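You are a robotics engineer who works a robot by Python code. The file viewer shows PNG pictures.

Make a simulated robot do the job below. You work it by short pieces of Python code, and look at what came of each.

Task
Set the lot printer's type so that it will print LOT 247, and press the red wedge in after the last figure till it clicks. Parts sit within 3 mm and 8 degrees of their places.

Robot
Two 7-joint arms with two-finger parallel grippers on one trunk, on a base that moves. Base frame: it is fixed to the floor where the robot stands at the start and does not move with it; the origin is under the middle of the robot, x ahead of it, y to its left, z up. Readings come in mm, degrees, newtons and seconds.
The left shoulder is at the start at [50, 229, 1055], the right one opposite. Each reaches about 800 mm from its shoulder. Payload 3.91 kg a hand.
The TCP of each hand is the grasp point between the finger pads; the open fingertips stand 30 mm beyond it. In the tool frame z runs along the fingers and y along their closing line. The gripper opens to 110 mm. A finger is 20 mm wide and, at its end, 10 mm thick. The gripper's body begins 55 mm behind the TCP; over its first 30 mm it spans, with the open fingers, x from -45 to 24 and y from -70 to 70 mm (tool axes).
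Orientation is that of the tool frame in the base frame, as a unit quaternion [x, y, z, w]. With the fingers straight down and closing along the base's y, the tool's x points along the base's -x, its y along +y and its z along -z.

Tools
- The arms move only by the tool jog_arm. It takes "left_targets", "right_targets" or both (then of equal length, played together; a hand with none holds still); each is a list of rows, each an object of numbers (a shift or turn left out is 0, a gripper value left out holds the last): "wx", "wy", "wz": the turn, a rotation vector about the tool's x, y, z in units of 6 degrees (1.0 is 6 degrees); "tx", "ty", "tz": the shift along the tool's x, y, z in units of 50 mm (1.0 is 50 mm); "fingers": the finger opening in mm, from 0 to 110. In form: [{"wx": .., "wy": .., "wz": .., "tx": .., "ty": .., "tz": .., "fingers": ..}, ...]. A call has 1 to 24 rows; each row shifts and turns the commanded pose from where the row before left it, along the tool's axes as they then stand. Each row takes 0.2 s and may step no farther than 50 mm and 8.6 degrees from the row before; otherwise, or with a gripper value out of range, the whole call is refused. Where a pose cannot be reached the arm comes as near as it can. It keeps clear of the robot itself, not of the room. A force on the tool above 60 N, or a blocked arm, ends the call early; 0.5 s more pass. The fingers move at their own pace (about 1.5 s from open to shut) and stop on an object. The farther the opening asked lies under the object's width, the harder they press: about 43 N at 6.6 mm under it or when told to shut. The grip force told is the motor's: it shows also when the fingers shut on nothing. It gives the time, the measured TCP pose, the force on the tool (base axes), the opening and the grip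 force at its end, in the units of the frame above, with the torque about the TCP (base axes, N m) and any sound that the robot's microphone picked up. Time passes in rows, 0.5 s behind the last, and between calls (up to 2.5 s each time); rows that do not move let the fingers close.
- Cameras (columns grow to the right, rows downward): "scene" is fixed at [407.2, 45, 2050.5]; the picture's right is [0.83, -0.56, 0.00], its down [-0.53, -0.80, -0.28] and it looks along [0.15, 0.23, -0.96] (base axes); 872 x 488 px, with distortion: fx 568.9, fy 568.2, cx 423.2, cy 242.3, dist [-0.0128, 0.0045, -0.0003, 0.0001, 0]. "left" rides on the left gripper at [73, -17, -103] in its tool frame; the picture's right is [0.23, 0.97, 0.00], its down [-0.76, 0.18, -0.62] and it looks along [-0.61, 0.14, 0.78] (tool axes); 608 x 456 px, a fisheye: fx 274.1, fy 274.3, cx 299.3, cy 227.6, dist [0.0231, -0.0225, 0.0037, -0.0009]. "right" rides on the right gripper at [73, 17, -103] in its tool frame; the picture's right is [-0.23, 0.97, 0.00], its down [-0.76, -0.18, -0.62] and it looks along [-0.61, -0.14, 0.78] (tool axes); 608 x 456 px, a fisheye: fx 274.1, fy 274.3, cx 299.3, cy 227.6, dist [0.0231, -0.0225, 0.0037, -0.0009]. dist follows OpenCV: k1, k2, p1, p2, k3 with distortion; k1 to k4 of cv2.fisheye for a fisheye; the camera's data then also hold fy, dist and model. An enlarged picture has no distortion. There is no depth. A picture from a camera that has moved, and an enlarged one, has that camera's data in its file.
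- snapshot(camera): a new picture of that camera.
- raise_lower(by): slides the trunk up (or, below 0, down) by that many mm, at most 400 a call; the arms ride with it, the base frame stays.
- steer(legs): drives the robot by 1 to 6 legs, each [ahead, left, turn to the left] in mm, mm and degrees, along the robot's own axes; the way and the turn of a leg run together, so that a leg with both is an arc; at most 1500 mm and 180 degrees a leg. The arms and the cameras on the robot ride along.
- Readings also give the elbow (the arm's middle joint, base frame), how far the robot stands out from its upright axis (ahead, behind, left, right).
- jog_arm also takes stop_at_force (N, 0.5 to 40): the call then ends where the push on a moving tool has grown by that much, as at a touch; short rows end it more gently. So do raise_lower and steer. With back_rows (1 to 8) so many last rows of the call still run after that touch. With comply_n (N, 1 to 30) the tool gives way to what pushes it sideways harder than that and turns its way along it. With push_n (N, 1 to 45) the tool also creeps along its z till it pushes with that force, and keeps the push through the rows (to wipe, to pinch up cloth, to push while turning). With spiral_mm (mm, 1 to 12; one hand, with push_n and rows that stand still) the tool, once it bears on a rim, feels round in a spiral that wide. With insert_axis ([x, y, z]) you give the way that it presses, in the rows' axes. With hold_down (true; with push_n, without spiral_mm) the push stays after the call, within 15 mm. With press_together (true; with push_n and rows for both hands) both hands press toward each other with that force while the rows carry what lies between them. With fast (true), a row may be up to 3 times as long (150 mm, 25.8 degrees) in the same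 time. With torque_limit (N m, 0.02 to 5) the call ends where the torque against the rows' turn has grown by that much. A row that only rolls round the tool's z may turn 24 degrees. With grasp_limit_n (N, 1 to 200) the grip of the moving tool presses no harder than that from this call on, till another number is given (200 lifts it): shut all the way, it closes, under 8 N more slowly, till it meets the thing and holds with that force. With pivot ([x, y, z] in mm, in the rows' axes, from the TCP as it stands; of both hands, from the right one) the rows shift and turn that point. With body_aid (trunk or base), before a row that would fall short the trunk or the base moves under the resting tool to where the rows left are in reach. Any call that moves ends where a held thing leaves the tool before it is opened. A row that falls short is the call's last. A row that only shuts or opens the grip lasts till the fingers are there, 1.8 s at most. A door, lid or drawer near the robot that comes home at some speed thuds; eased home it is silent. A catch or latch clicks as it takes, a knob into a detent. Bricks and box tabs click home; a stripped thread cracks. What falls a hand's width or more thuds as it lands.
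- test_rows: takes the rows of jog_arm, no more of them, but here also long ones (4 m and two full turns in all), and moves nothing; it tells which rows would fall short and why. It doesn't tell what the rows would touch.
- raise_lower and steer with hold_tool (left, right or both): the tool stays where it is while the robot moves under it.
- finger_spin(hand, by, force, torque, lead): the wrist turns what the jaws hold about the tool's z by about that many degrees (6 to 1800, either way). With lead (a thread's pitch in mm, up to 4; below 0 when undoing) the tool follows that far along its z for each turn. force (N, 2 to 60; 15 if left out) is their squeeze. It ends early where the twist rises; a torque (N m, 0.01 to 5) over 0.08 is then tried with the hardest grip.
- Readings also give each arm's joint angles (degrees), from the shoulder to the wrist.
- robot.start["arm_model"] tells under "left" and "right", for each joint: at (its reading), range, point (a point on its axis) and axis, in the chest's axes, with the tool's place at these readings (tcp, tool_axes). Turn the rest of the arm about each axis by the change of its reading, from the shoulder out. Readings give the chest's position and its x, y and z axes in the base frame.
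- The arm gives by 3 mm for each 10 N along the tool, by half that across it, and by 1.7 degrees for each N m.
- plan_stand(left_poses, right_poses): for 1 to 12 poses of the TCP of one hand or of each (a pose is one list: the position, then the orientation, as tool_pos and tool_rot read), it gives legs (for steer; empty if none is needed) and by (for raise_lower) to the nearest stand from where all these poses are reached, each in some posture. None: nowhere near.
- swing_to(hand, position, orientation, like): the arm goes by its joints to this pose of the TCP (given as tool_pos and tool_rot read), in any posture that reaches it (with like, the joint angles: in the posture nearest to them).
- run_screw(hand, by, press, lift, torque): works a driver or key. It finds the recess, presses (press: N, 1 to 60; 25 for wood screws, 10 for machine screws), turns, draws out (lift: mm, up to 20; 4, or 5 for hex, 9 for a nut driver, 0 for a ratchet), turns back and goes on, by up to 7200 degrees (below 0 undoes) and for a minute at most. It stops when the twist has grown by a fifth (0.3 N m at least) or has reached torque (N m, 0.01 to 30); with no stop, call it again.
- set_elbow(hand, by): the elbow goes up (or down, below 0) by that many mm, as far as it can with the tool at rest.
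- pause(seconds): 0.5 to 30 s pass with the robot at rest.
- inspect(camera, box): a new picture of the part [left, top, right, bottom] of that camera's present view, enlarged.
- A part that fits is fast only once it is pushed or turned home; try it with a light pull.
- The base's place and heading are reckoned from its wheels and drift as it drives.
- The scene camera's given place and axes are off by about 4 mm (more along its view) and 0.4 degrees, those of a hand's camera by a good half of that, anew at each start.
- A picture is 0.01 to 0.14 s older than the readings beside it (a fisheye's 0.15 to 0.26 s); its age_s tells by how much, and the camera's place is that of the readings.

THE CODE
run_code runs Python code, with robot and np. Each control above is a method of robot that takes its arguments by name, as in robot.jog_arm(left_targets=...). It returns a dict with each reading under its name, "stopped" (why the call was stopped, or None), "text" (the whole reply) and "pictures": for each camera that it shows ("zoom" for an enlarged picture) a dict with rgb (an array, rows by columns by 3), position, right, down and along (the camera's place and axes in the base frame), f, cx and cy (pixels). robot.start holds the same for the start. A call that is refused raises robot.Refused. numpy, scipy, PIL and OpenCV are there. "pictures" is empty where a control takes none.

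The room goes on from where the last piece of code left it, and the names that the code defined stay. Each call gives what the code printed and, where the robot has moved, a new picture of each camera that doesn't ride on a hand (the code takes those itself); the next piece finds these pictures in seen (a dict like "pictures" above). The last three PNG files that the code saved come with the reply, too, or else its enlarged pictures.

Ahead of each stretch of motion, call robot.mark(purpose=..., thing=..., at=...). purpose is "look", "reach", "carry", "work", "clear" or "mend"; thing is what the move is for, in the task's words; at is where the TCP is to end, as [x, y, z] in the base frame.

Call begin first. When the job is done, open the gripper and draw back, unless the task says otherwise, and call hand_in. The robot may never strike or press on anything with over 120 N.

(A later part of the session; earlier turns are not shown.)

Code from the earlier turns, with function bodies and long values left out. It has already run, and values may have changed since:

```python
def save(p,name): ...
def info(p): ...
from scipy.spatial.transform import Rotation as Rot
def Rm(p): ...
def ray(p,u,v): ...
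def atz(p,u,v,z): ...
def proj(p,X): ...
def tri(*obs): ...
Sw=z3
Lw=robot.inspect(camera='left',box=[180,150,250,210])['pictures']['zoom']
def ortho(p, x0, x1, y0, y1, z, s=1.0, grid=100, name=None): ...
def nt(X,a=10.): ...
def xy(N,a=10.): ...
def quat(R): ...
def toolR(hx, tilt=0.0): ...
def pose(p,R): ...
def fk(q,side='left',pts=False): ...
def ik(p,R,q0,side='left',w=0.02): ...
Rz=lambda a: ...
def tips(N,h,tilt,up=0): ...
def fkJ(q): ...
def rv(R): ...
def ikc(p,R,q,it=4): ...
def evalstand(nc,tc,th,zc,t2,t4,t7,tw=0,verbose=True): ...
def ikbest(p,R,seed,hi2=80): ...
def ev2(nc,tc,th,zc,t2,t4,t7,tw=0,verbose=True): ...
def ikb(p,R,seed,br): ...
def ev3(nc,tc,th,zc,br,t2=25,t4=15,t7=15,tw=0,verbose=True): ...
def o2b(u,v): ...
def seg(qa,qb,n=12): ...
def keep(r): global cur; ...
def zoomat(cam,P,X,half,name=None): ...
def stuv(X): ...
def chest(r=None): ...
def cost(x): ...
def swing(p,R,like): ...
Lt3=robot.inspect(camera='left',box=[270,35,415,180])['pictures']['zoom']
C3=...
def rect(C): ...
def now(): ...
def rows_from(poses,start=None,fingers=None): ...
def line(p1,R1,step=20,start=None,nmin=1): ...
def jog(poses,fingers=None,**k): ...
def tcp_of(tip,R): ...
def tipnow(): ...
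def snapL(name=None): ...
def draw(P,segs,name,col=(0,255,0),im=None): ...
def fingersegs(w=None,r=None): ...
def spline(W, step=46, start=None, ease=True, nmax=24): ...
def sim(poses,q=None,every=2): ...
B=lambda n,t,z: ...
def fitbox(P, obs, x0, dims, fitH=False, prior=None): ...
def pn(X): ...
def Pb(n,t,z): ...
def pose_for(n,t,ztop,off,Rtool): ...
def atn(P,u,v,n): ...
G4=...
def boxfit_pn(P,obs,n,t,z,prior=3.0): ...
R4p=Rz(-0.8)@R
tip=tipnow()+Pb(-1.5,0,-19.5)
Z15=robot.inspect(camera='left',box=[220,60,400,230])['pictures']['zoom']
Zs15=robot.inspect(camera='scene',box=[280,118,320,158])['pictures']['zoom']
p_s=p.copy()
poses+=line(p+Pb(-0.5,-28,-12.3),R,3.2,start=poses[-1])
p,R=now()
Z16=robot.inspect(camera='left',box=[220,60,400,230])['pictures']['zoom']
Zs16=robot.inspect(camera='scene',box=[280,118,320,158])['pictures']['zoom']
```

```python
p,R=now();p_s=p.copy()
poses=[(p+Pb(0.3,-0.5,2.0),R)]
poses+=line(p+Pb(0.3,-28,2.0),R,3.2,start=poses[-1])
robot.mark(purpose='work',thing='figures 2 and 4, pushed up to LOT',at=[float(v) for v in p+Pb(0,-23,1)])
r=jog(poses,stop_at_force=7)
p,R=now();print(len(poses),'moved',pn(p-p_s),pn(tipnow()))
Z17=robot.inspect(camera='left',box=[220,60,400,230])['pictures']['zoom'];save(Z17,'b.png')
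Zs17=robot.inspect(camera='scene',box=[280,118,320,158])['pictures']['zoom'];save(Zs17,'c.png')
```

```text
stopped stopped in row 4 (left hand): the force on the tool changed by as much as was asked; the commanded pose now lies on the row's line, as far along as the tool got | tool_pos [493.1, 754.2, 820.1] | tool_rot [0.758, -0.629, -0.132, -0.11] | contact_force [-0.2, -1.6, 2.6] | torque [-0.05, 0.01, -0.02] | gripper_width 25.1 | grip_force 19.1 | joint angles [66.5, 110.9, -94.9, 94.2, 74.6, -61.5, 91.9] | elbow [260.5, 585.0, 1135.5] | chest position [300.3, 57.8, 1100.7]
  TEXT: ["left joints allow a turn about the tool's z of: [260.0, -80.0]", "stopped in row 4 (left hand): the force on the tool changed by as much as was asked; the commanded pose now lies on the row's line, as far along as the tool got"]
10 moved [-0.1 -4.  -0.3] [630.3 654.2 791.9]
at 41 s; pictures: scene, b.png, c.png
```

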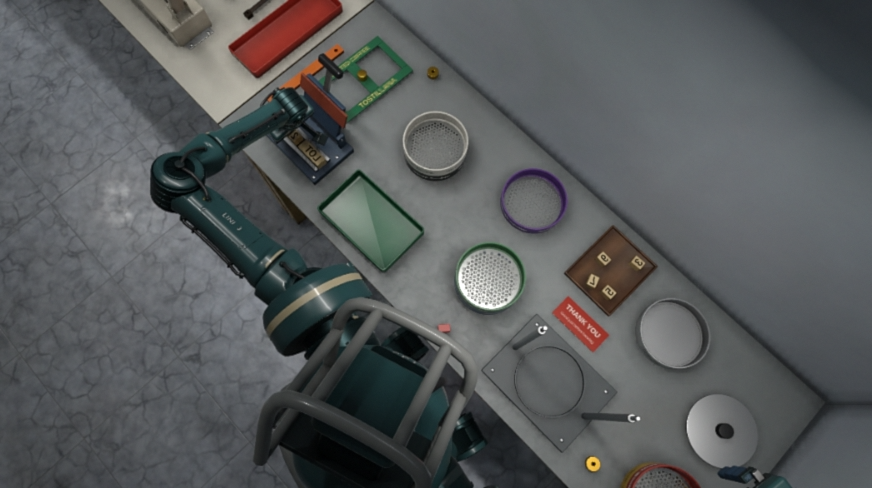

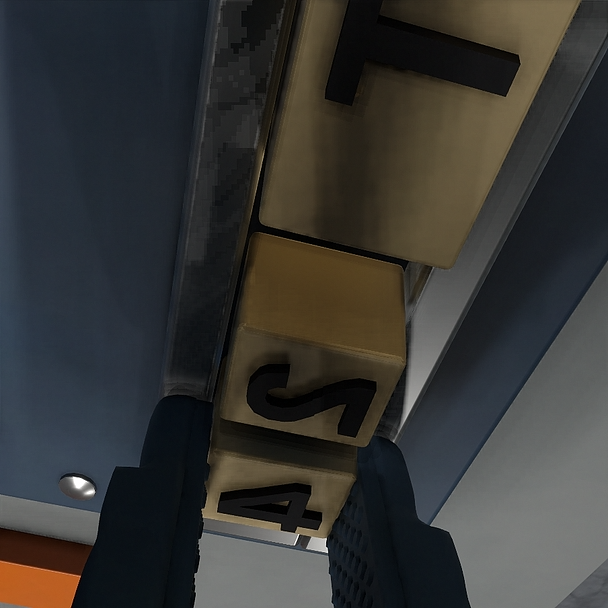

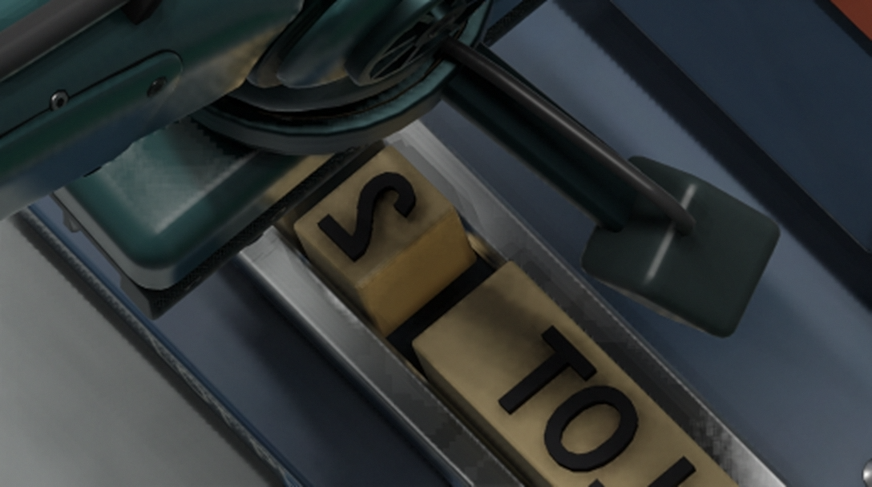

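```python
p,R=now();p_s=p.copy()
r=jog([(p+Pb(0,0,3.0),R)])
p,R=now();print('moved',pn(p-p_s),pn(tipnow()))
if abs(r['left_contact_force'][2])<1.5:
    r=jog(line(p+Pb(0,-23,0.3),R,3.2),stop_at_force=7)
    p,R=now();print('moved',pn(p-p_s),pn(tipnow()))
Z17=robot.inspect(camera='left',box=[220,60,400,230])['pictures']['zoom'];save(Z17,'b.png')
Zs17=robot.inspect(camera='scene',box=[280,118,320,158])['pictures']['zoom'];save(Zs17,'c.png')
```

```text
stopped None | tool_pos [492.7, 755.9, 822.2] | tool_rot [0.758, -0.628, -0.133, -0.11] | contact_force [0.0, 0.5, -0.5] | torque [0.0, 0.01, 0.06] | gripper_width 25.1 | grip_force 18.9 | joint angles [66.5, 111.0, -94.8, 94.1, 74.7, -61.6, 91.7] | elbow [259.1, 586.6, 1136.7] | chest position [300.4, 58.2, 1100.6]
  TEXT: ["left joints allow a turn about the tool's z of: [260.0, -80.0]"]
moved [-0.1  1.7  2.1] [630.2 656.  794. ]
stopped None | tool_pos [496.9, 736.1, 823.8] | tool_rot [0.758, -0.628, -0.136, -0.112] | contact_force [-0.1, 3.9, -0.4] | torque [0.13, 0.02, 0.0] | gripper_width 25.1 | grip_force 20.2 | joint angles [65.8, 111.6, -94.0, 98.9, 72.3, -62.9, 96.4] | elbow [256.1, 585.0, 1138.6] | chest position [300.3, 58.6, 1101.2]
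  TEXT: ["left joints allow a turn about the tool's z of: [270.0, -80.0]"]
moved [  0.2 -18.5   3.7] [630.5 636.  795.7]
at 43 s; pictures: scene, b.png, c.png
```

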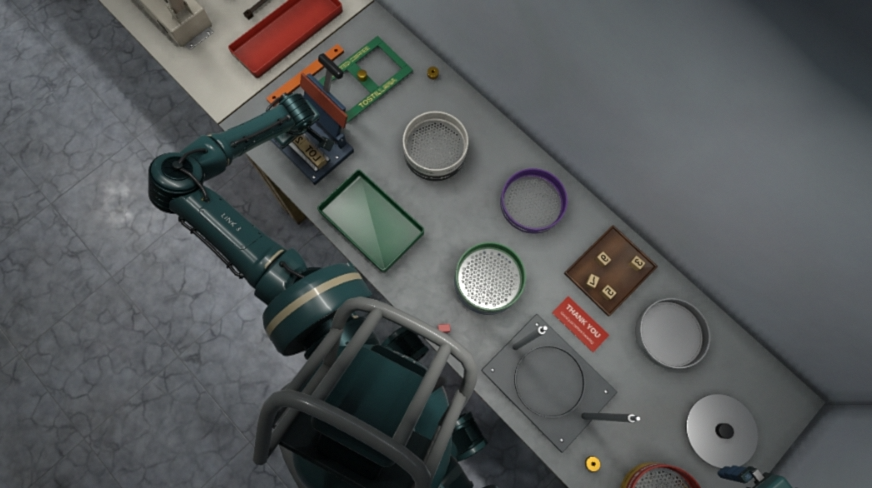

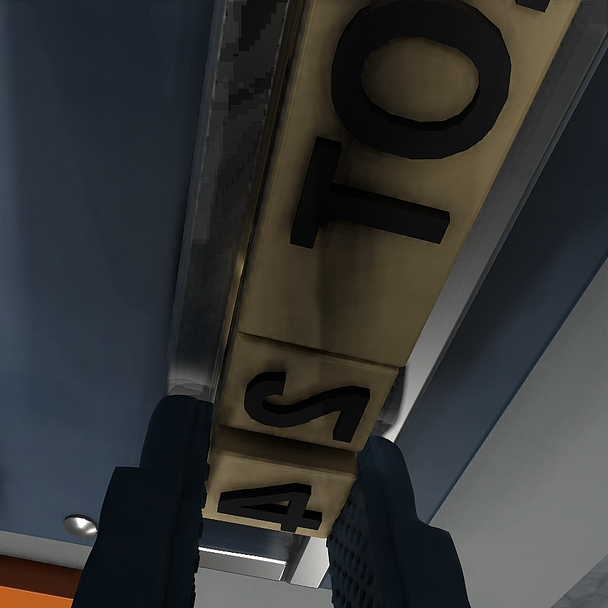

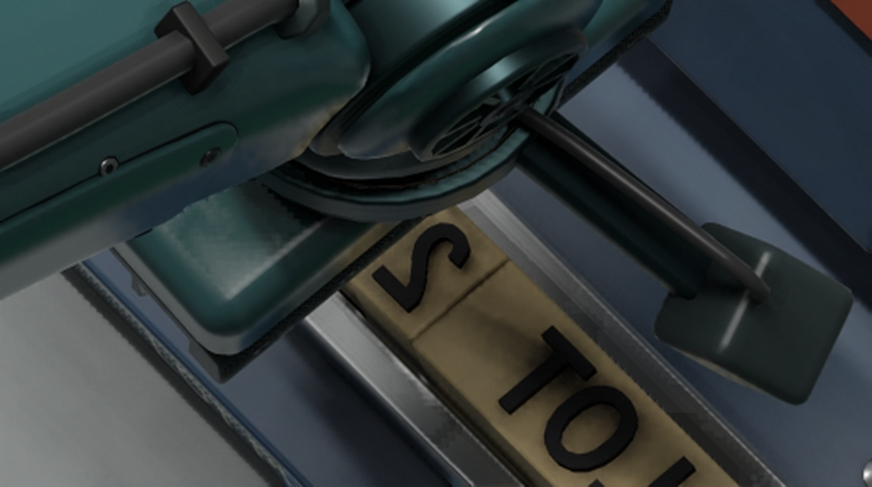

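```python
p,R=now();p_s=p.copy()
robot.mark(purpose='carry',thing='figure 4',at=[float(v) for v in p+Pb(0,0.7,-3.3)])
r=jog([(p+Pb(0,0.7,-1.5),R),(p+Pb(0,0.7,-3.3),R)]);print(pn(tipnow()))
p,R=now();P4=now()
robot.mark(purpose='clear',thing='figure 4',at=[float(v) for v in p+[0,0,32]])
r=keep(robot.jog_arm(left_targets=[{'fingers':38}]+rows_from([(p+[0,0,12],R),(p+[0,0,32],R)])));print(pn(tipnow()))
L18=snapL();Z18=robot.inspect(camera='left',box=[220,40,400,210])['pictures']['zoom'];save(Z18,'b.png')
Zs18=robot.inspect(camera='scene',box=[270,108,330,168])['pictures']['zoom'];save(Zs18,'c.png')
```

```text
stopped None | tool_pos [496.5, 735.4, 821.6] | tool_rot [0.758, -0.628, -0.136, -0.114] | contact_force [-0.3, 4.7, 2.6] | torque [0.17, 0.01, 0.0] | gripper_width 25.1 | grip_force 19.0 | joint angles [65.7, 111.5, -94.3, 98.9, 72.1, -62.5, 96.7] | elbow [256.1, 585.0, 1138.6] | chest position [300.3, 58.4, 1101.2]
  TEXT: ["left joints allow a turn about the tool's z of: [270.0, -80.0]"]
[630.  635.4 793.5]
stopped None | tool_pos [496.2, 734.4, 851.5] | tool_rot [0.757, -0.629, -0.136, -0.109] | contact_force [0.0, 0.0, 0.2] | torque [0.03, 0.03, 0.03] | gripper_width 38.2 | grip_force 0.1 | joint angles [66.0, 113.9, -89.4, 100.5, 74.1, -67.4, 93.9] | elbow [247.2, 578.5, 1145.6] | chest position [300.3, 58.2, 1101.1]
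  TEXT: ["left joints allow a turn about the tool's z of: [260.0, -80.0]"]
[629.3 634.3 823.3]
at 46 s; pictures: scene, b.png, c.png
```

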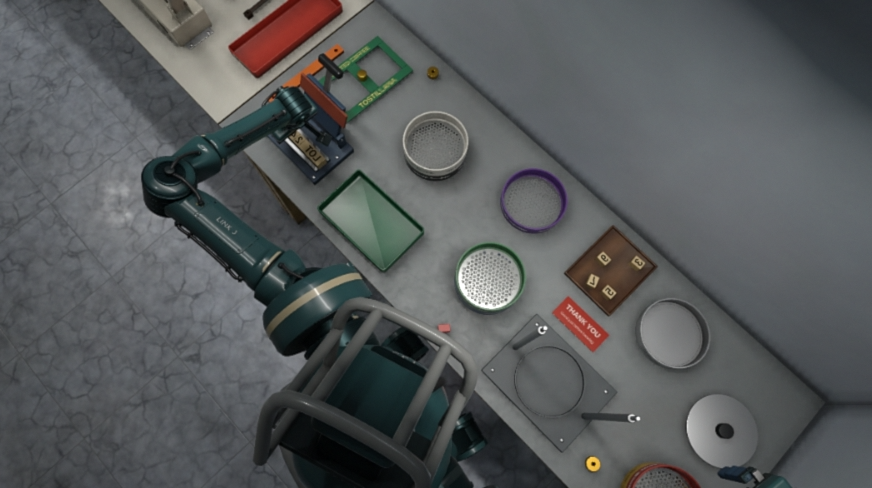

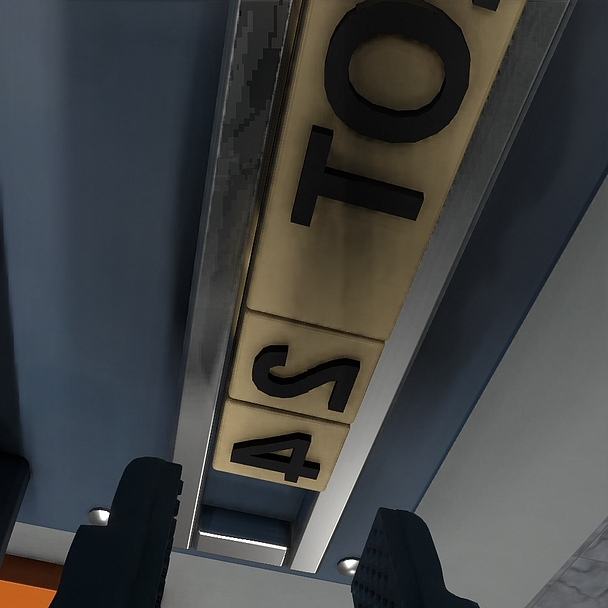

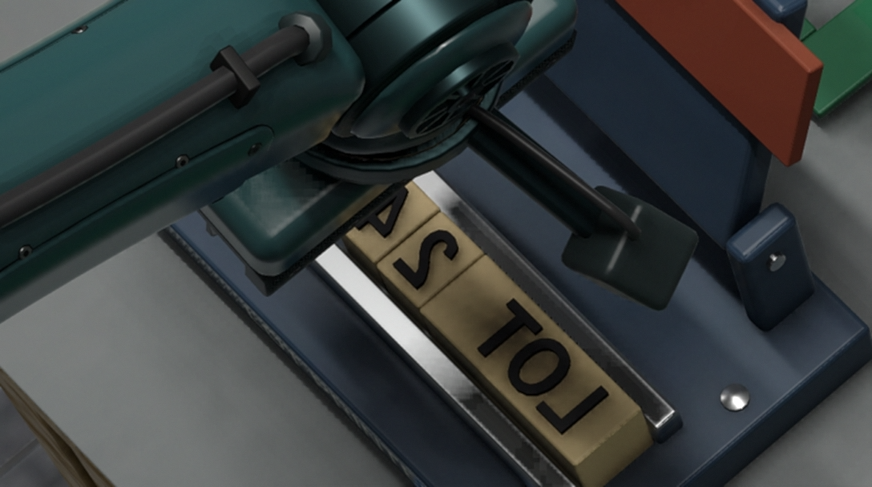

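```python
c7=rect(np.array([atz(Lt3,*uv,785.5) for uv in C3['7']]));print(c7)
h7=-61.5;u7=np.array([np.cos(np.radians(h7)),np.sin(np.radians(h7)),0])
tip7=np.array([884.5,62.5,779.])+3.5*u7
pre7=tip7+[0,0,33]-6*u7
path=spline([(B(620,590,860),97,19),(B(655,515,885),82,18),(B(775,390,915),48,17),(B(870,210,910),5,16),(B(890,10,870),-42,15),(pre7,h7,15)],step=48)
print(len(path));sim(path,every=3)
t=robot.test_rows(left_targets=rows_from(path))['text'];print(t)
if t.startswith('every row') and len(path)<=24:
    robot.mark(purpose='reach',thing='figure 7',at=[float(v) for v in tcp_of(tip7,toolR(h7,15))])
    r=jog(path,fingers=40);print(tipnow())
    L19=snapL('a.png');Z19=zoomat('left',L19,[885,62,780],58,'b.png')
```

```text
(array([885.1,  62.5, 785.5]), np.float64(-151.6), np.float64(-151.3), np.float64(26.16), np.float64(20.07))
23
0 [615.3 626.7 838.6] [ 64.4 115.8 -86.  105.3  74.8 -69.4  95.8] e 0.0 elbow [ 336.   524.  1152.9] d 402
3 [655.8 513.8 885.3] [ 60.4 113.7 -70.8 121.9  77.2 -77.9  94.6] e 0.0 elbow [ 351.   525.2 1159.8] d 331
6 [740.4 428.2 911. ] [ 57.4  95.7 -55.5 119.3  76.6 -88.   82.6] e 0.0 elbow [ 437.   529.9 1118.4] d 343
9 [810.6 338.2 914.5] [ 61.3  75.4 -52.6 112.5  71.5 -95.1  66.8] e 0.0 elbow [ 527.4  500.6 1066.8] d 372
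12 [861.4 238.9 911.3] [ 69.3  58.8 -59.3 103.7  69.7 -94.6  50.2] e 0.0 elbow [ 599.7  448.3 1048.7] d 409
15 [882.7 142.4 902.5] [ 74.7  46.1 -66.4  95.6  71.8 -90.3  33.2] e 0.0 elbow [ 646.2  394.4 1048.7] d 439
18 [890.7  43.4 880.1] [ 77.1  32.3 -72.   84.5  74.3 -85.1  14. ] e 0.0 elbow [ 679.9  327.2 1046.2] d 478
21 [884.1 -69.  827.1] [ 75.2  14.5 -76.2  66.9  75.1 -78.5  -8.3] e 0.0 elbow [ 694.2  232.6 1028. ] d 531
22 [881.1 -89.7 812. ] [ 74.2  10.7 -76.7  62.5  74.8 -77.1 -12.7] e 0.0 elbow [ 692.6  212.  1021.9] d 542
every row is in reach
stopped None | tool_pos [880.8, 71.4, 845.5] | tool_rot [0.508, 0.851, -0.068, 0.114] | contact_force [-0.2, 0.8, -0.2] | torque [-0.01, -0.01, -0.01] | gripper_width 40.1 | grip_force 0.2 | joint angles [74.3, 10.5, -76.1, 62.5, 74.5, -77.3, -12.9] | elbow [645.9, 330.4, 1021.8] | chest position [299.2, 59.5, 1102.2]
  TEXT: ["left joints allow a turn about the tool's z of: [160.0, -190.0]"]
[884.5  64.5 816.6]
at 51 s; pictures: scene, a.png, b.png
```

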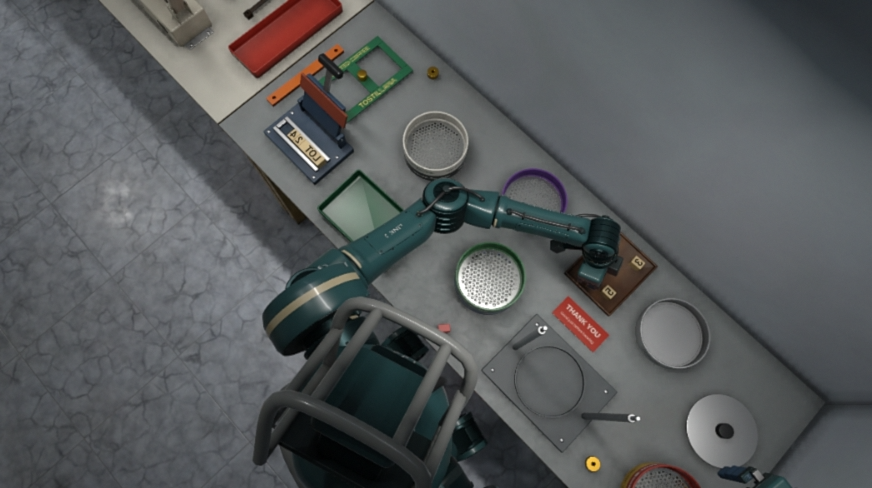

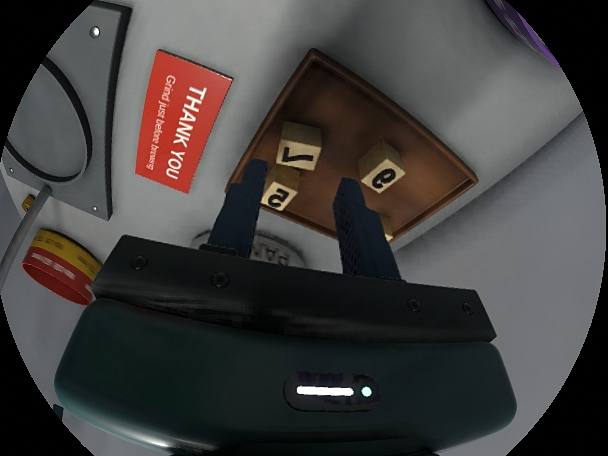

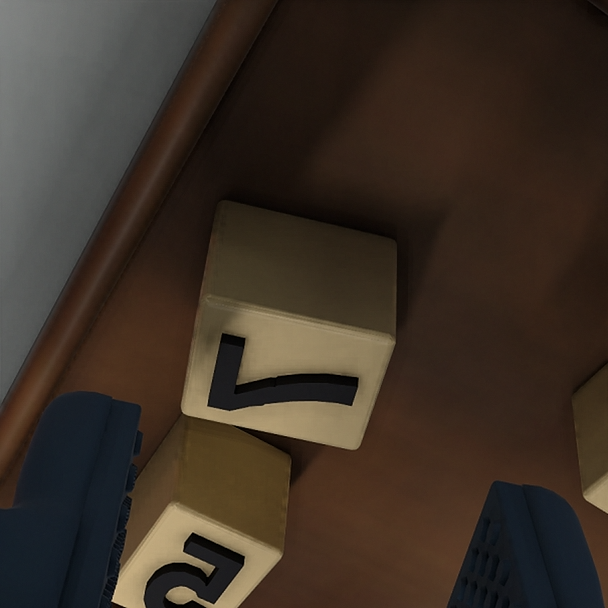

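```python
obs={(1,-1,1):(220,199),(-1,-1,1):(397,239),(1,-1,0):(201,296),(-1,-1,0):(396,338),(-1,1,0):(358,451),(1,1,0):(180,411)}
pb,Rb,H,e=fitbox(Z19,obs,(np.array([885,62,786.]),Rz(-151.5)),(26,20,24),False,prior=0.5);print(pb,Rot.from_matrix(Rb).as_euler('ZYX',degrees=True),e)
for z in (785,788): print(z,*rect(np.array([atz(Z19,*obs[k],z) for k in [(1,1,0),(1,-1,0),(-1,-1,0),(-1,1,0)]])))
for k,kk in enumerate([(1,1,0),(1,-1,0),(-1,-1,0),(-1,1,0)]): print(*tri((Z19,*obs[kk]),(Lt3,*C3['7'][k])))
# the 4 as it stood in the tray, same fit, against the tip height it was gripped at
print('4: fit top 784.8, gripped at tip',G4[0]+30*G4[1][:,2])
```

```text
[885.8  56.9 784.6] [-150.8    0.8    1.6] [ 0.7 -1.6 -0.2 -0.4  1.4 -1.1 -1.8 -0.2 -1.   0.3  0.9  3. ]
785 [885.5  57.2 785. ] -151.6 -150.9 26.32 19.98
788 [884.1  59.2 788. ] -151.6 -150.9 25.76 19.56
[876.1  46.7 790.6] [0.2016764220955255, 0.20167642209547276]
[866.6  63.7 791.4] [0.28788514769091206, 0.2878851476909985]
[888.8  75.6 791. ] [0.18288768172731615, 0.1828876817273639]
[898.2  58.8 791.2] [0.21822687243317565, 0.2182268724331683]
4: fit top 784.8, gripped at tip [974.8 116.6 774.7]
at 51 s; pictures: none, as the robot has not moved
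```

```python
h7=-61.2;R7=toolR(h7,15)
tip7=np.array([882.6,58.0,778.8])+3.0*u7
r=jog(line(tcp_of(tip7,R7),R7,7),stop_at_force=5);print(tipnow())
Z20=robot.inspect(camera='left',box=[240,110,370,230])['pictures']['zoom'];save(Z20,'a.png')
if not r['stopped'] and abs(tipnow()[2]-779)<1.3:
    r=keep(robot.jog_arm(left_targets=[{'fingers':0}],grasp_limit_n=22));print(tipnow())
    Z21=robot.inspect(camera='left',box=[240,110,370,230])['pictures']['zoom'];save(Z21,'b.png');G7=now()
```

```text
stopped None | tool_pos [880.3, 61.7, 807.1] | tool_rot [0.503, 0.855, -0.067, 0.111] | contact_force [0.0, -0.2, -0.1] | torque [-0.02, 0.02, 0.02] | gripper_width 40.1 | grip_force 0.1 | joint angles [71.0, 7.8, -77.1, 58.0, 72.4, -73.9, -13.7] | elbow [644.8, 316.9, 1007.1] | chest position [299.3, 59.4, 1102.1]
  TEXT: ["left joints allow a turn about the tool's z of: [160.0, -190.0]"]
[884.   54.9 778.1]
stopped None | tool_pos [880.3, 61.8, 807.0] | tool_rot [0.503, 0.855, -0.067, 0.111] | contact_force [-0.6, -0.8, 0.4] | torque [0.02, -0.02, -0.02] | gripper_width 25.0 | grip_force 18.8 | joint angles [71.0, 7.8, -77.1, 58.0, 72.4, -73.9, -13.7] | elbow [641.6, 313.5, 1007.1] | chest position [299.3, 59.3, 1102.1]
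  TEXT: ["left joints allow a turn about the tool's z of: [160.0, -190.0]"]
[884.  55. 778.]
at 54 s; pictures: scene, a.png, b.png
```

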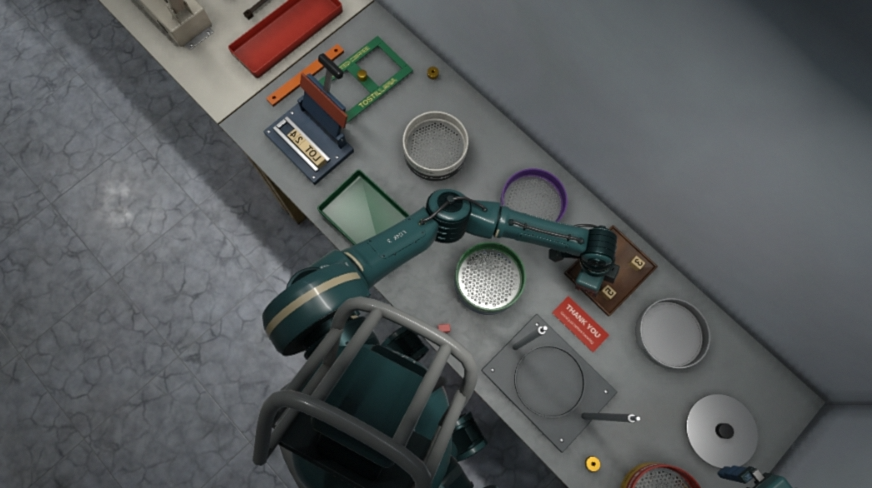

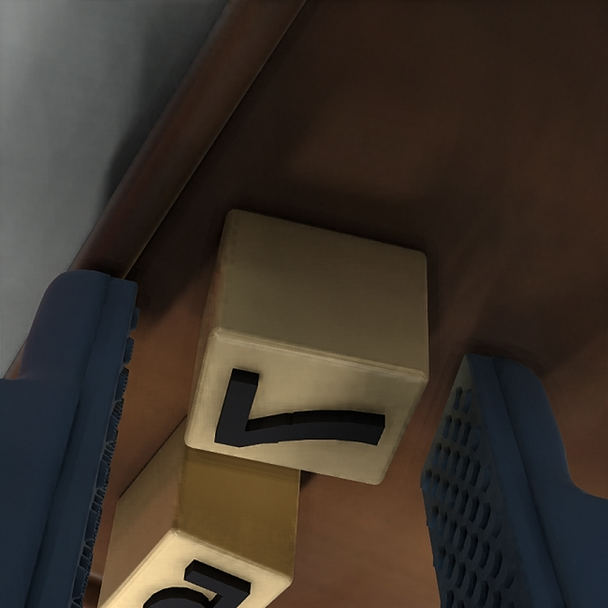

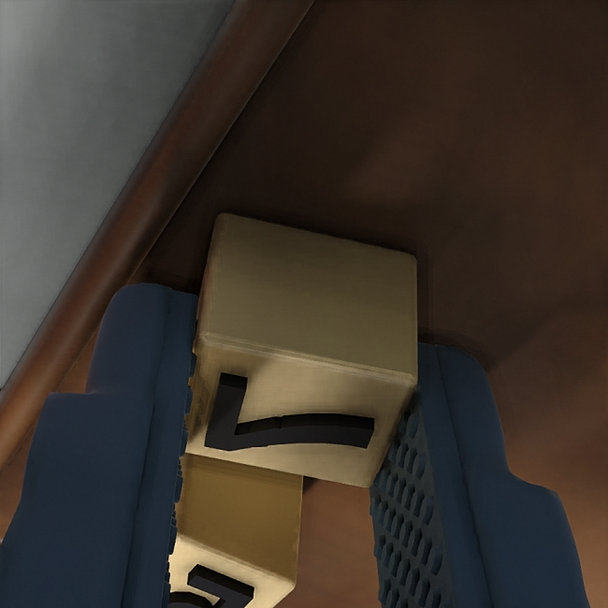

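```python
hov=Pb(631.5,662,826)
path=spline([(B(881,-92,825),-60,15),(B(888,20,885),-35,15),(B(868,210,915),8,15),(B(775,390,918),50,15),(B(652,520,888),85,15),(B(618,620,852),99,15),(hov,100.8,15)],step=48)
print(len(path))
t=robot.test_rows(left_targets=rows_from(path))['text'] if len(path)<=24 else 'long';print(t)
if t.startswith('every row'):
    robot.mark(purpose='carry',thing='figure 7',at=[float(v) for v in tcp_of(Pb(630,654,793),toolR(101.2,15))])
    r=jog(path);print(pn(tipnow()))
    L22=snapL('a.png');Z22=robot.inspect(camera='left',box=[220,60,400,230])['pictures']['zoom'];save(Z22,'b.png')
    Zs22=robot.inspect(camera='scene',box=[275,112,315,152])['pictures']['zoom'];save(Zs22,'c.png')
```

```text
24
every row is in reach
stopped None | tool_pos [493.5, 768.1, 852.5] | tool_rot [0.762, -0.634, -0.099, -0.087] | contact_force [0.4, 0.0, -1.1] | torque [-0.04, -0.05, -0.01] | gripper_width 25.0 | grip_force 18.1 | joint angles [66.1, 112.2, -89.0, 89.5, 83.8, -65.6, 81.5] | elbow [254.2, 582.9, 1138.5] | chest position [299.9, 57.4, 1099.7]
  TEXT: ["left joints allow a turn about the tool's z of: [250.0, -90.0]"]
[633.6 665.4 823.5]
at 59 s; pictures: scene, a.png, b.png, c.png
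```

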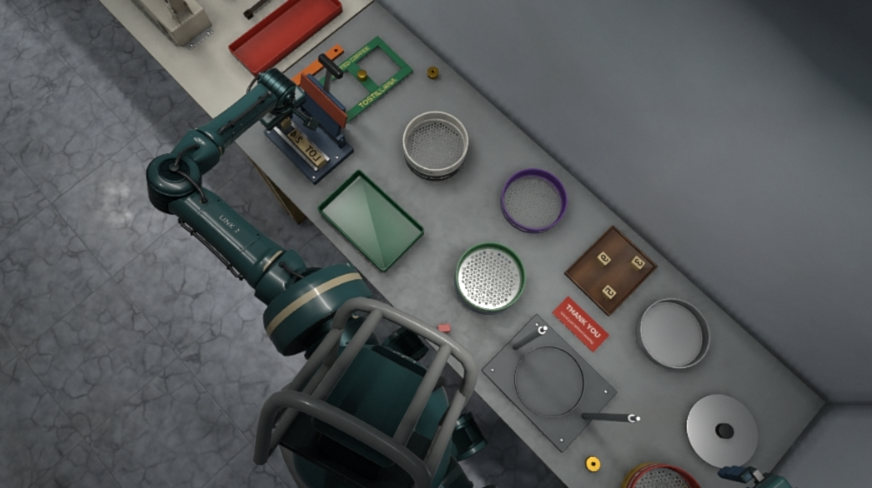

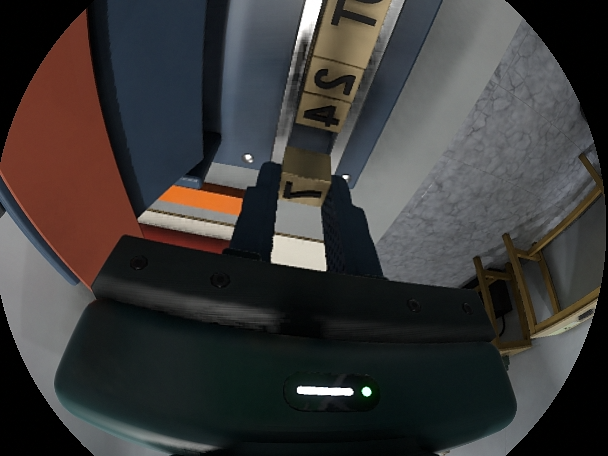

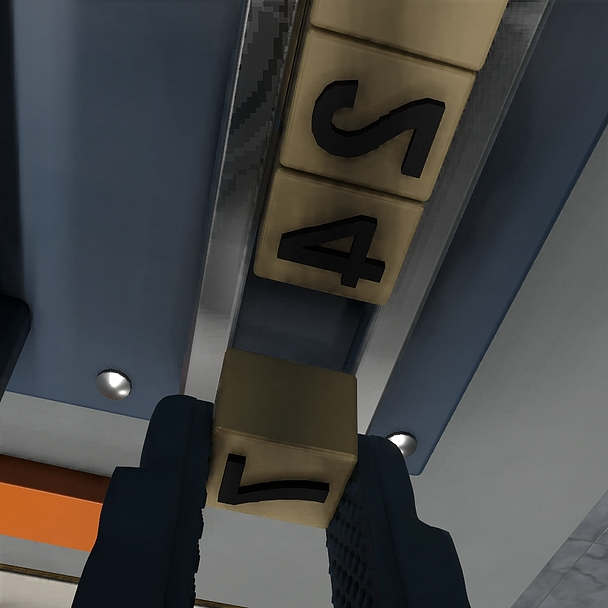

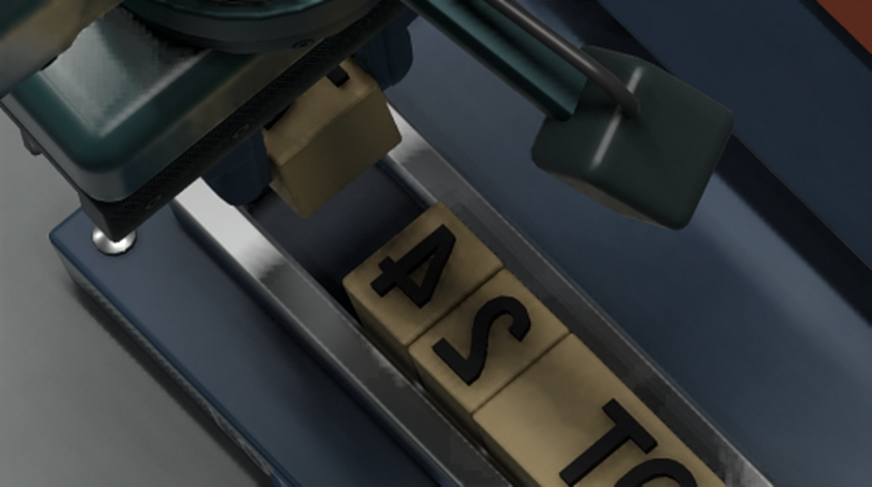

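```python
print('held');pb7,Rb7=boxfit_pn(Z22,{(1,-1,1):(227,347),(-1,-1,1):(357,375),(1,-1,0):(214,425),(-1,-1,0):(358,457),(-1,1,0):(327,529)},631,662,833,0.5)
for z in (800.5,802.5): print(z,'LOT',pn(atz(Z22,310,26,z)),pn(atz(Z22,480,70,z)),'4',pn(atz(Z22,276,167,z)),pn(atz(Z22,426,204,z)),pn(atz(Z22,388,307,z)),pn(atz(Z22,252,274,z)))
for z in (787,): print(z,'far rail in',pn(atz(Z22,296,0,z)),pn(atz(Z22,226,347,z)),'near rail in',pn(atz(Z22,381,306,z)),pn(atz(Z22,356,370,z)),'outer',pn(atz(Z22,248,0,z)),pn(atz(Z22,185,393,z)),pn(atz(Z22,550,0,z)),pn(atz(Z22,364,432,z)))
print('scene: held bottom',pn(atz(Zs22,403,138,810)),pn(atz(Zs22,305,219,810)),'4 top',pn(atz(Zs22,440,200,802.5)),pn(atz(Zs22,342,280,802.5)),'LOT',pn(atz(Zs22,571,333,802.5)),pn(atz(Zs22,472,414,802.5)))
p,R=now();print(Rot.from_matrix(R@G7[1].T).as_euler('ZYX',degrees=True), R.T@(pb7-p), np.degrees(np.arctan2(-R[0,1],R[1,1])))
```

```text
held
[630.1 664.1 830. ] [-0.   0.4  2.1] [ 0.7 -1.  -0.5 -0.1  0.4  0.9 -0.6 -0.9  0.1  1. ]
800.5 LOT [640.4 601.8 800.5] [614.5 601.4 800.5] 4 [640.9 622.2 800.5] [614.9 622.1 800.5] [614.6 642.3 800.5] [641.  642.  800.5]
802.5 LOT [640.5 601.2 802.5] [615.  600.8 802.5] 4 [641.  621.3 802.5] [615.4 621.2 802.5] [615.1 641.  802.5] [641.1 640.8 802.5]
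787 far rail in [642.8 603.1 787. ] [642.7 669.  787. ] near rail in [612.9 650.7 787. ] [613.  667.6 787. ] outer [650.1 604.8 787. ] [650.  684.3 787. ] [605.  594.4 787. ] [605.7 684.7 787. ]
scene: held bottom [649.8 654.2 810. ] [624.2 654.6 810. ] 4 top [647.4 642.8 802.5] [621.9 643.4 802.5] LOT [646.4 602.5 802.5] [620.8 603.2 802.5]
[161.4   0.1  -0.3] [-0.3  3.5 23.4] 100.42393039566839
at 59 s; pictures: none, as the robot has not moved
```

```python
p,R=now();R7p=Rz(0.5)@R
tip=tipnow()+Pb(-2.7,-7,-16)
r=jog(line(tcp_of(tip,R7p),R7p,7));print(pn(tipnow()))
Z23=robot.inspect(camera='left',box=[220,60,400,230])['pictures']['zoom'];save(Z23,'b.png')
Zs23=robot.inspect(camera='scene',box=[275,112,315,152])['pictures']['zoom'];save(Zs23,'c.png')
```

```text
stopped None | tool_pos [492.9, 759.2, 837.6] | tool_rot [0.764, -0.631, -0.099, -0.087] | contact_force [-0.1, -0.1, -0.2] | torque [-0.01, -0.01, 0.01] | gripper_width 25.0 | grip_force 18.7 | joint angles [65.4, 112.0, -91.1, 91.2, 82.9, -63.2, 84.5] | elbow [257.7, 582.9, 1139.0] | chest position [300.0, 57.6, 1099.7]
  TEXT: ["left joints allow a turn about the tool's z of: [250.0, -90.0]"]
[631.3 656.8 808.6]
at 60 s; pictures: scene, b.png, c.png
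```

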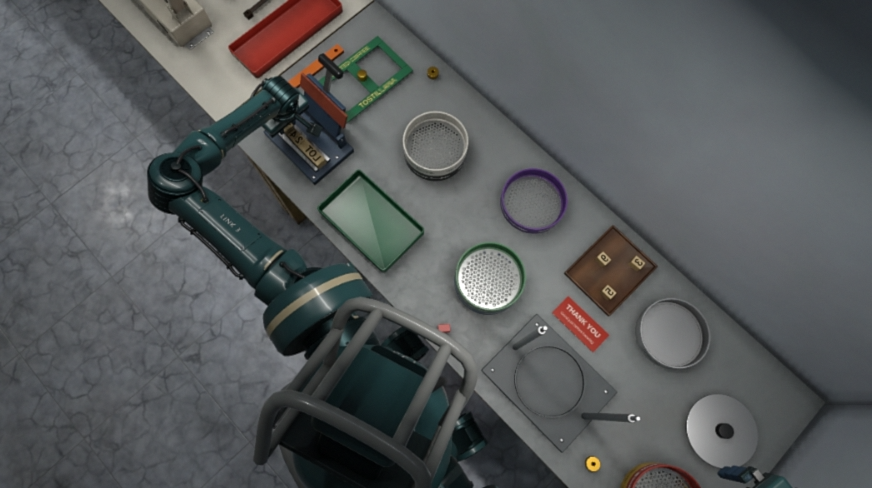

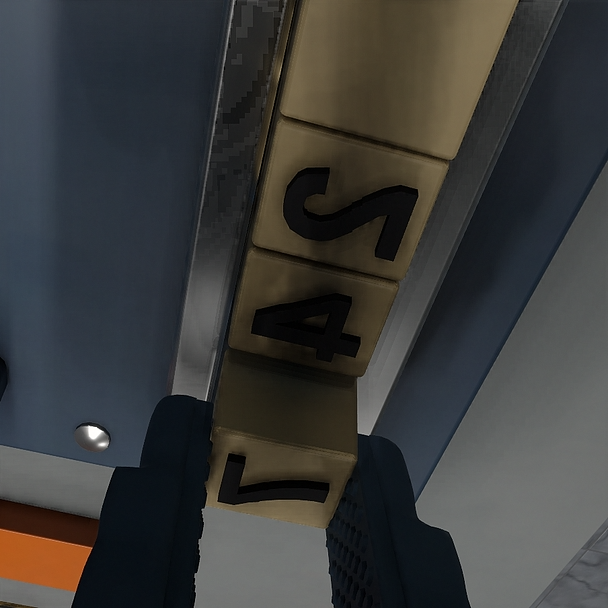

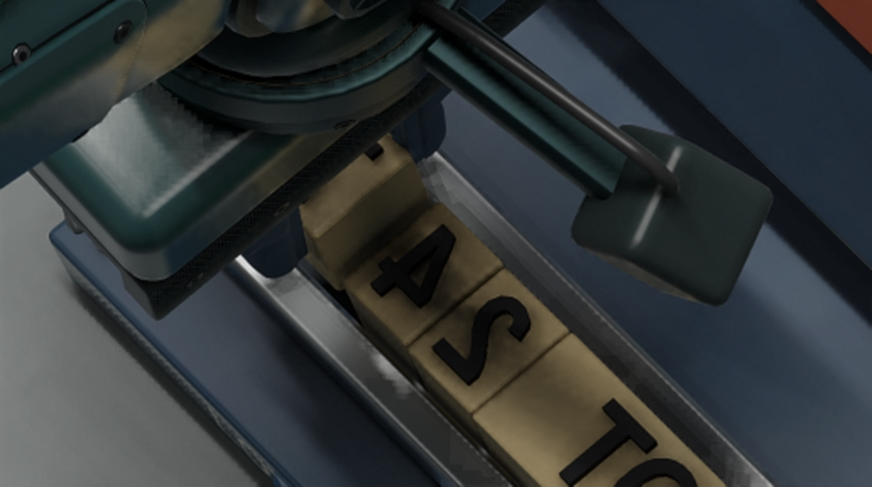

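```python
pb7,Rb7=boxfit_pn(Z23,{(1,-1,1):(227,347),(-1,-1,1):(357,375),(1,-1,0):(214,425),(-1,-1,0):(358,457),(-1,1,0):(327,529)},631,662,815,0.5)
a,b=pn(atz(Z23,280,115,800.5)),pn(atz(Z23,453,162,800.5));print('LOT',a,b,'4',pn(atz(Z23,365,379,800.5)),pn(atz(Z23,227,347,800.5)))
s1,s2=pn(atz(Zs23,414,159,817.5)),pn(atz(Zs23,315,239,817.5));print('scene held top',s1,s2)
dn_h=pn(pb7)[0]-(a[0]+b[0])/2-0.2;dn_s=(s1[0]+s2[0])/2-634.1;print(dn_h,dn_s)
dn=-(dn_h+dn_s)/2
if abs(dn)<1.2:
    p,R=now();p_s=p.copy()
    poses=line(p+Pb(dn,0,-12.5),R,3.2)
    poses+=line(p+Pb(dn,-7,-12.5),R,2.4,start=poses[-1])
    r=jog(poses,stop_at_force=5)
    p,R=now();print(len(poses),'moved',pn(p-p_s),pn(tipnow()))
    Z24=robot.inspect(camera='left',box=[220,60,400,230])['pictures']['zoom'];save(Z24,'b.png')
    Zs24=robot.inspect(camera='scene',box=[275,112,315,152])['pictures']['zoom'];save(Zs24,'c.png')
```

```text
[627.3 653.8 816.3] [0.4 0.5 2.2] [ 0.7 -1.  -0.6 -0.1  0.4  0.9 -0.6 -0.8  0.1  1. ]
LOT [640.1 598.6 800.5] [614.3 598.7 800.5] 4 [614.4 638.8 800.5] [640.5 638.6 800.5]
scene held top [646.8 645.1 817.5] [621.5 645.7 817.5]
-0.1133128970092912 0.046130783963576505
stopped stopped in row 7 (left hand): the force on the tool changed by as much as was asked; the commanded pose now lies on the row's line, as far along as the tool got | tool_pos [492.5, 756.6, 823.8] | tool_rot [0.765, -0.63, -0.101, -0.088] | contact_force [1.9, 1.9, -0.4] | torque [0.06, -0.01, -0.05] | gripper_width 25.0 | grip_force 18.8 | joint angles [64.6, 111.2, -92.7, 91.3, 82.3, -61.0, 85.9] | elbow [259.6, 584.2, 1140.5] | chest position [300.0, 57.6, 1099.7]
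  TEXT: ["left joints allow a turn about the tool's z of: [250.0, -80.0]", "stopped in row 7 (left hand): the force on the tool changed by as much as was asked; the commanded pose now lies on the row's line, as far along as the tool got"]
7 moved [ -0.9  -2.5 -13.8] [630.3 654.5 794.9]
at 62 s; pictures: scene, b.png, c.png
```

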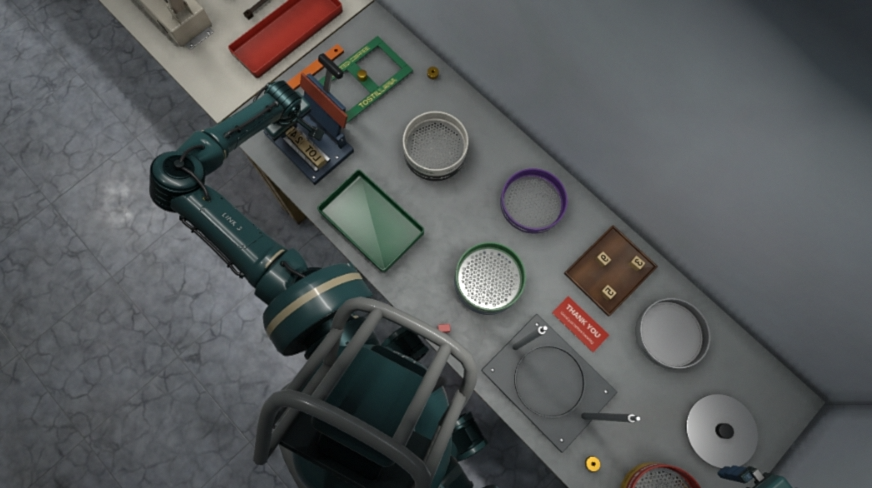

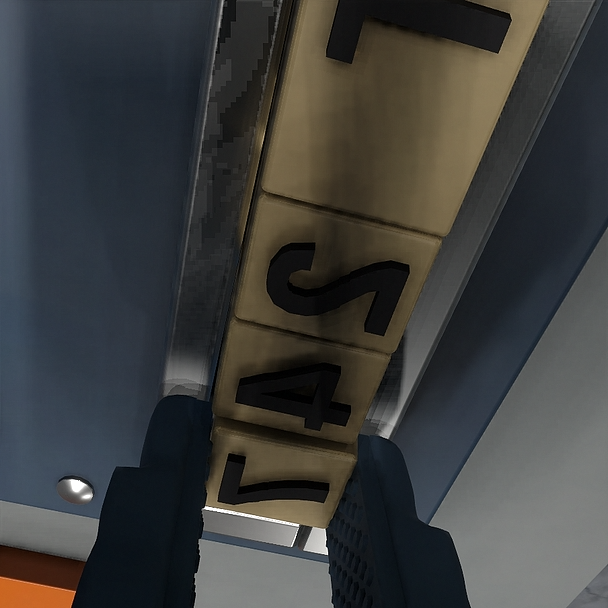

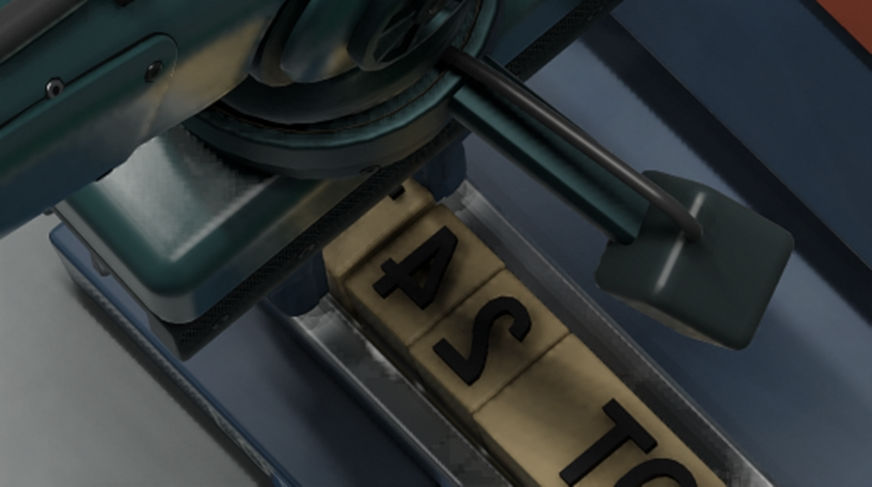

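```python
p,R=now();P7=now()
robot.mark(purpose='clear',thing='figure 7',at=[float(v) for v in p+[0,0,30]])
r=keep(robot.jog_arm(left_targets=[{'fingers':40}]+rows_from([(p+[0,0,12],R),(p+[0,0,30],R)])));print(pn(tipnow()))
L25=snapL();Z25=robot.inspect(camera='left',box=[250,80,370,200])['pictures']['zoom'];save(Z25,'a.png')
Zs25=robot.inspect(camera='scene',box=[272,110,312,150])['pictures']['zoom'];save(Zs25,'b.png')
Wt=np.array([atz(Sw,*uv,790) for uv in [(388,216),(483,210),(487,268),(392,274)]]);print(Wt,np.linalg.norm(Wt[1]-Wt[0]),np.linalg.norm(Wt[2]-Wt[1]))
save(Lw,'c.png')
```

```text
stopped None | tool_pos [492.4, 757.1, 854.7] | tool_rot [0.764, -0.631, -0.101, -0.088] | contact_force [0.1, -0.4, 0.2] | torque [0.02, 0.01, -0.01] | gripper_width 40.1 | grip_force 0.1 | joint angles [64.8, 113.4, -87.9, 92.7, 83.1, -65.8, 84.3] | elbow [250.4, 577.4, 1147.7] | chest position [300.0, 57.6, 1099.7]
  TEXT: ["left joints allow a turn about the tool's z of: [250.0, -90.0]"]
[630.3 655.  825.8]
[[531.5 171.2 790. ]
 [554.  158.1 790. ]
 [546.  144.5 790. ]
 [523.5 157.5 790. ]] 26.029315907149844 15.811316669185459
at 63 s; pictures: scene, a.png, b.png, c.png
```

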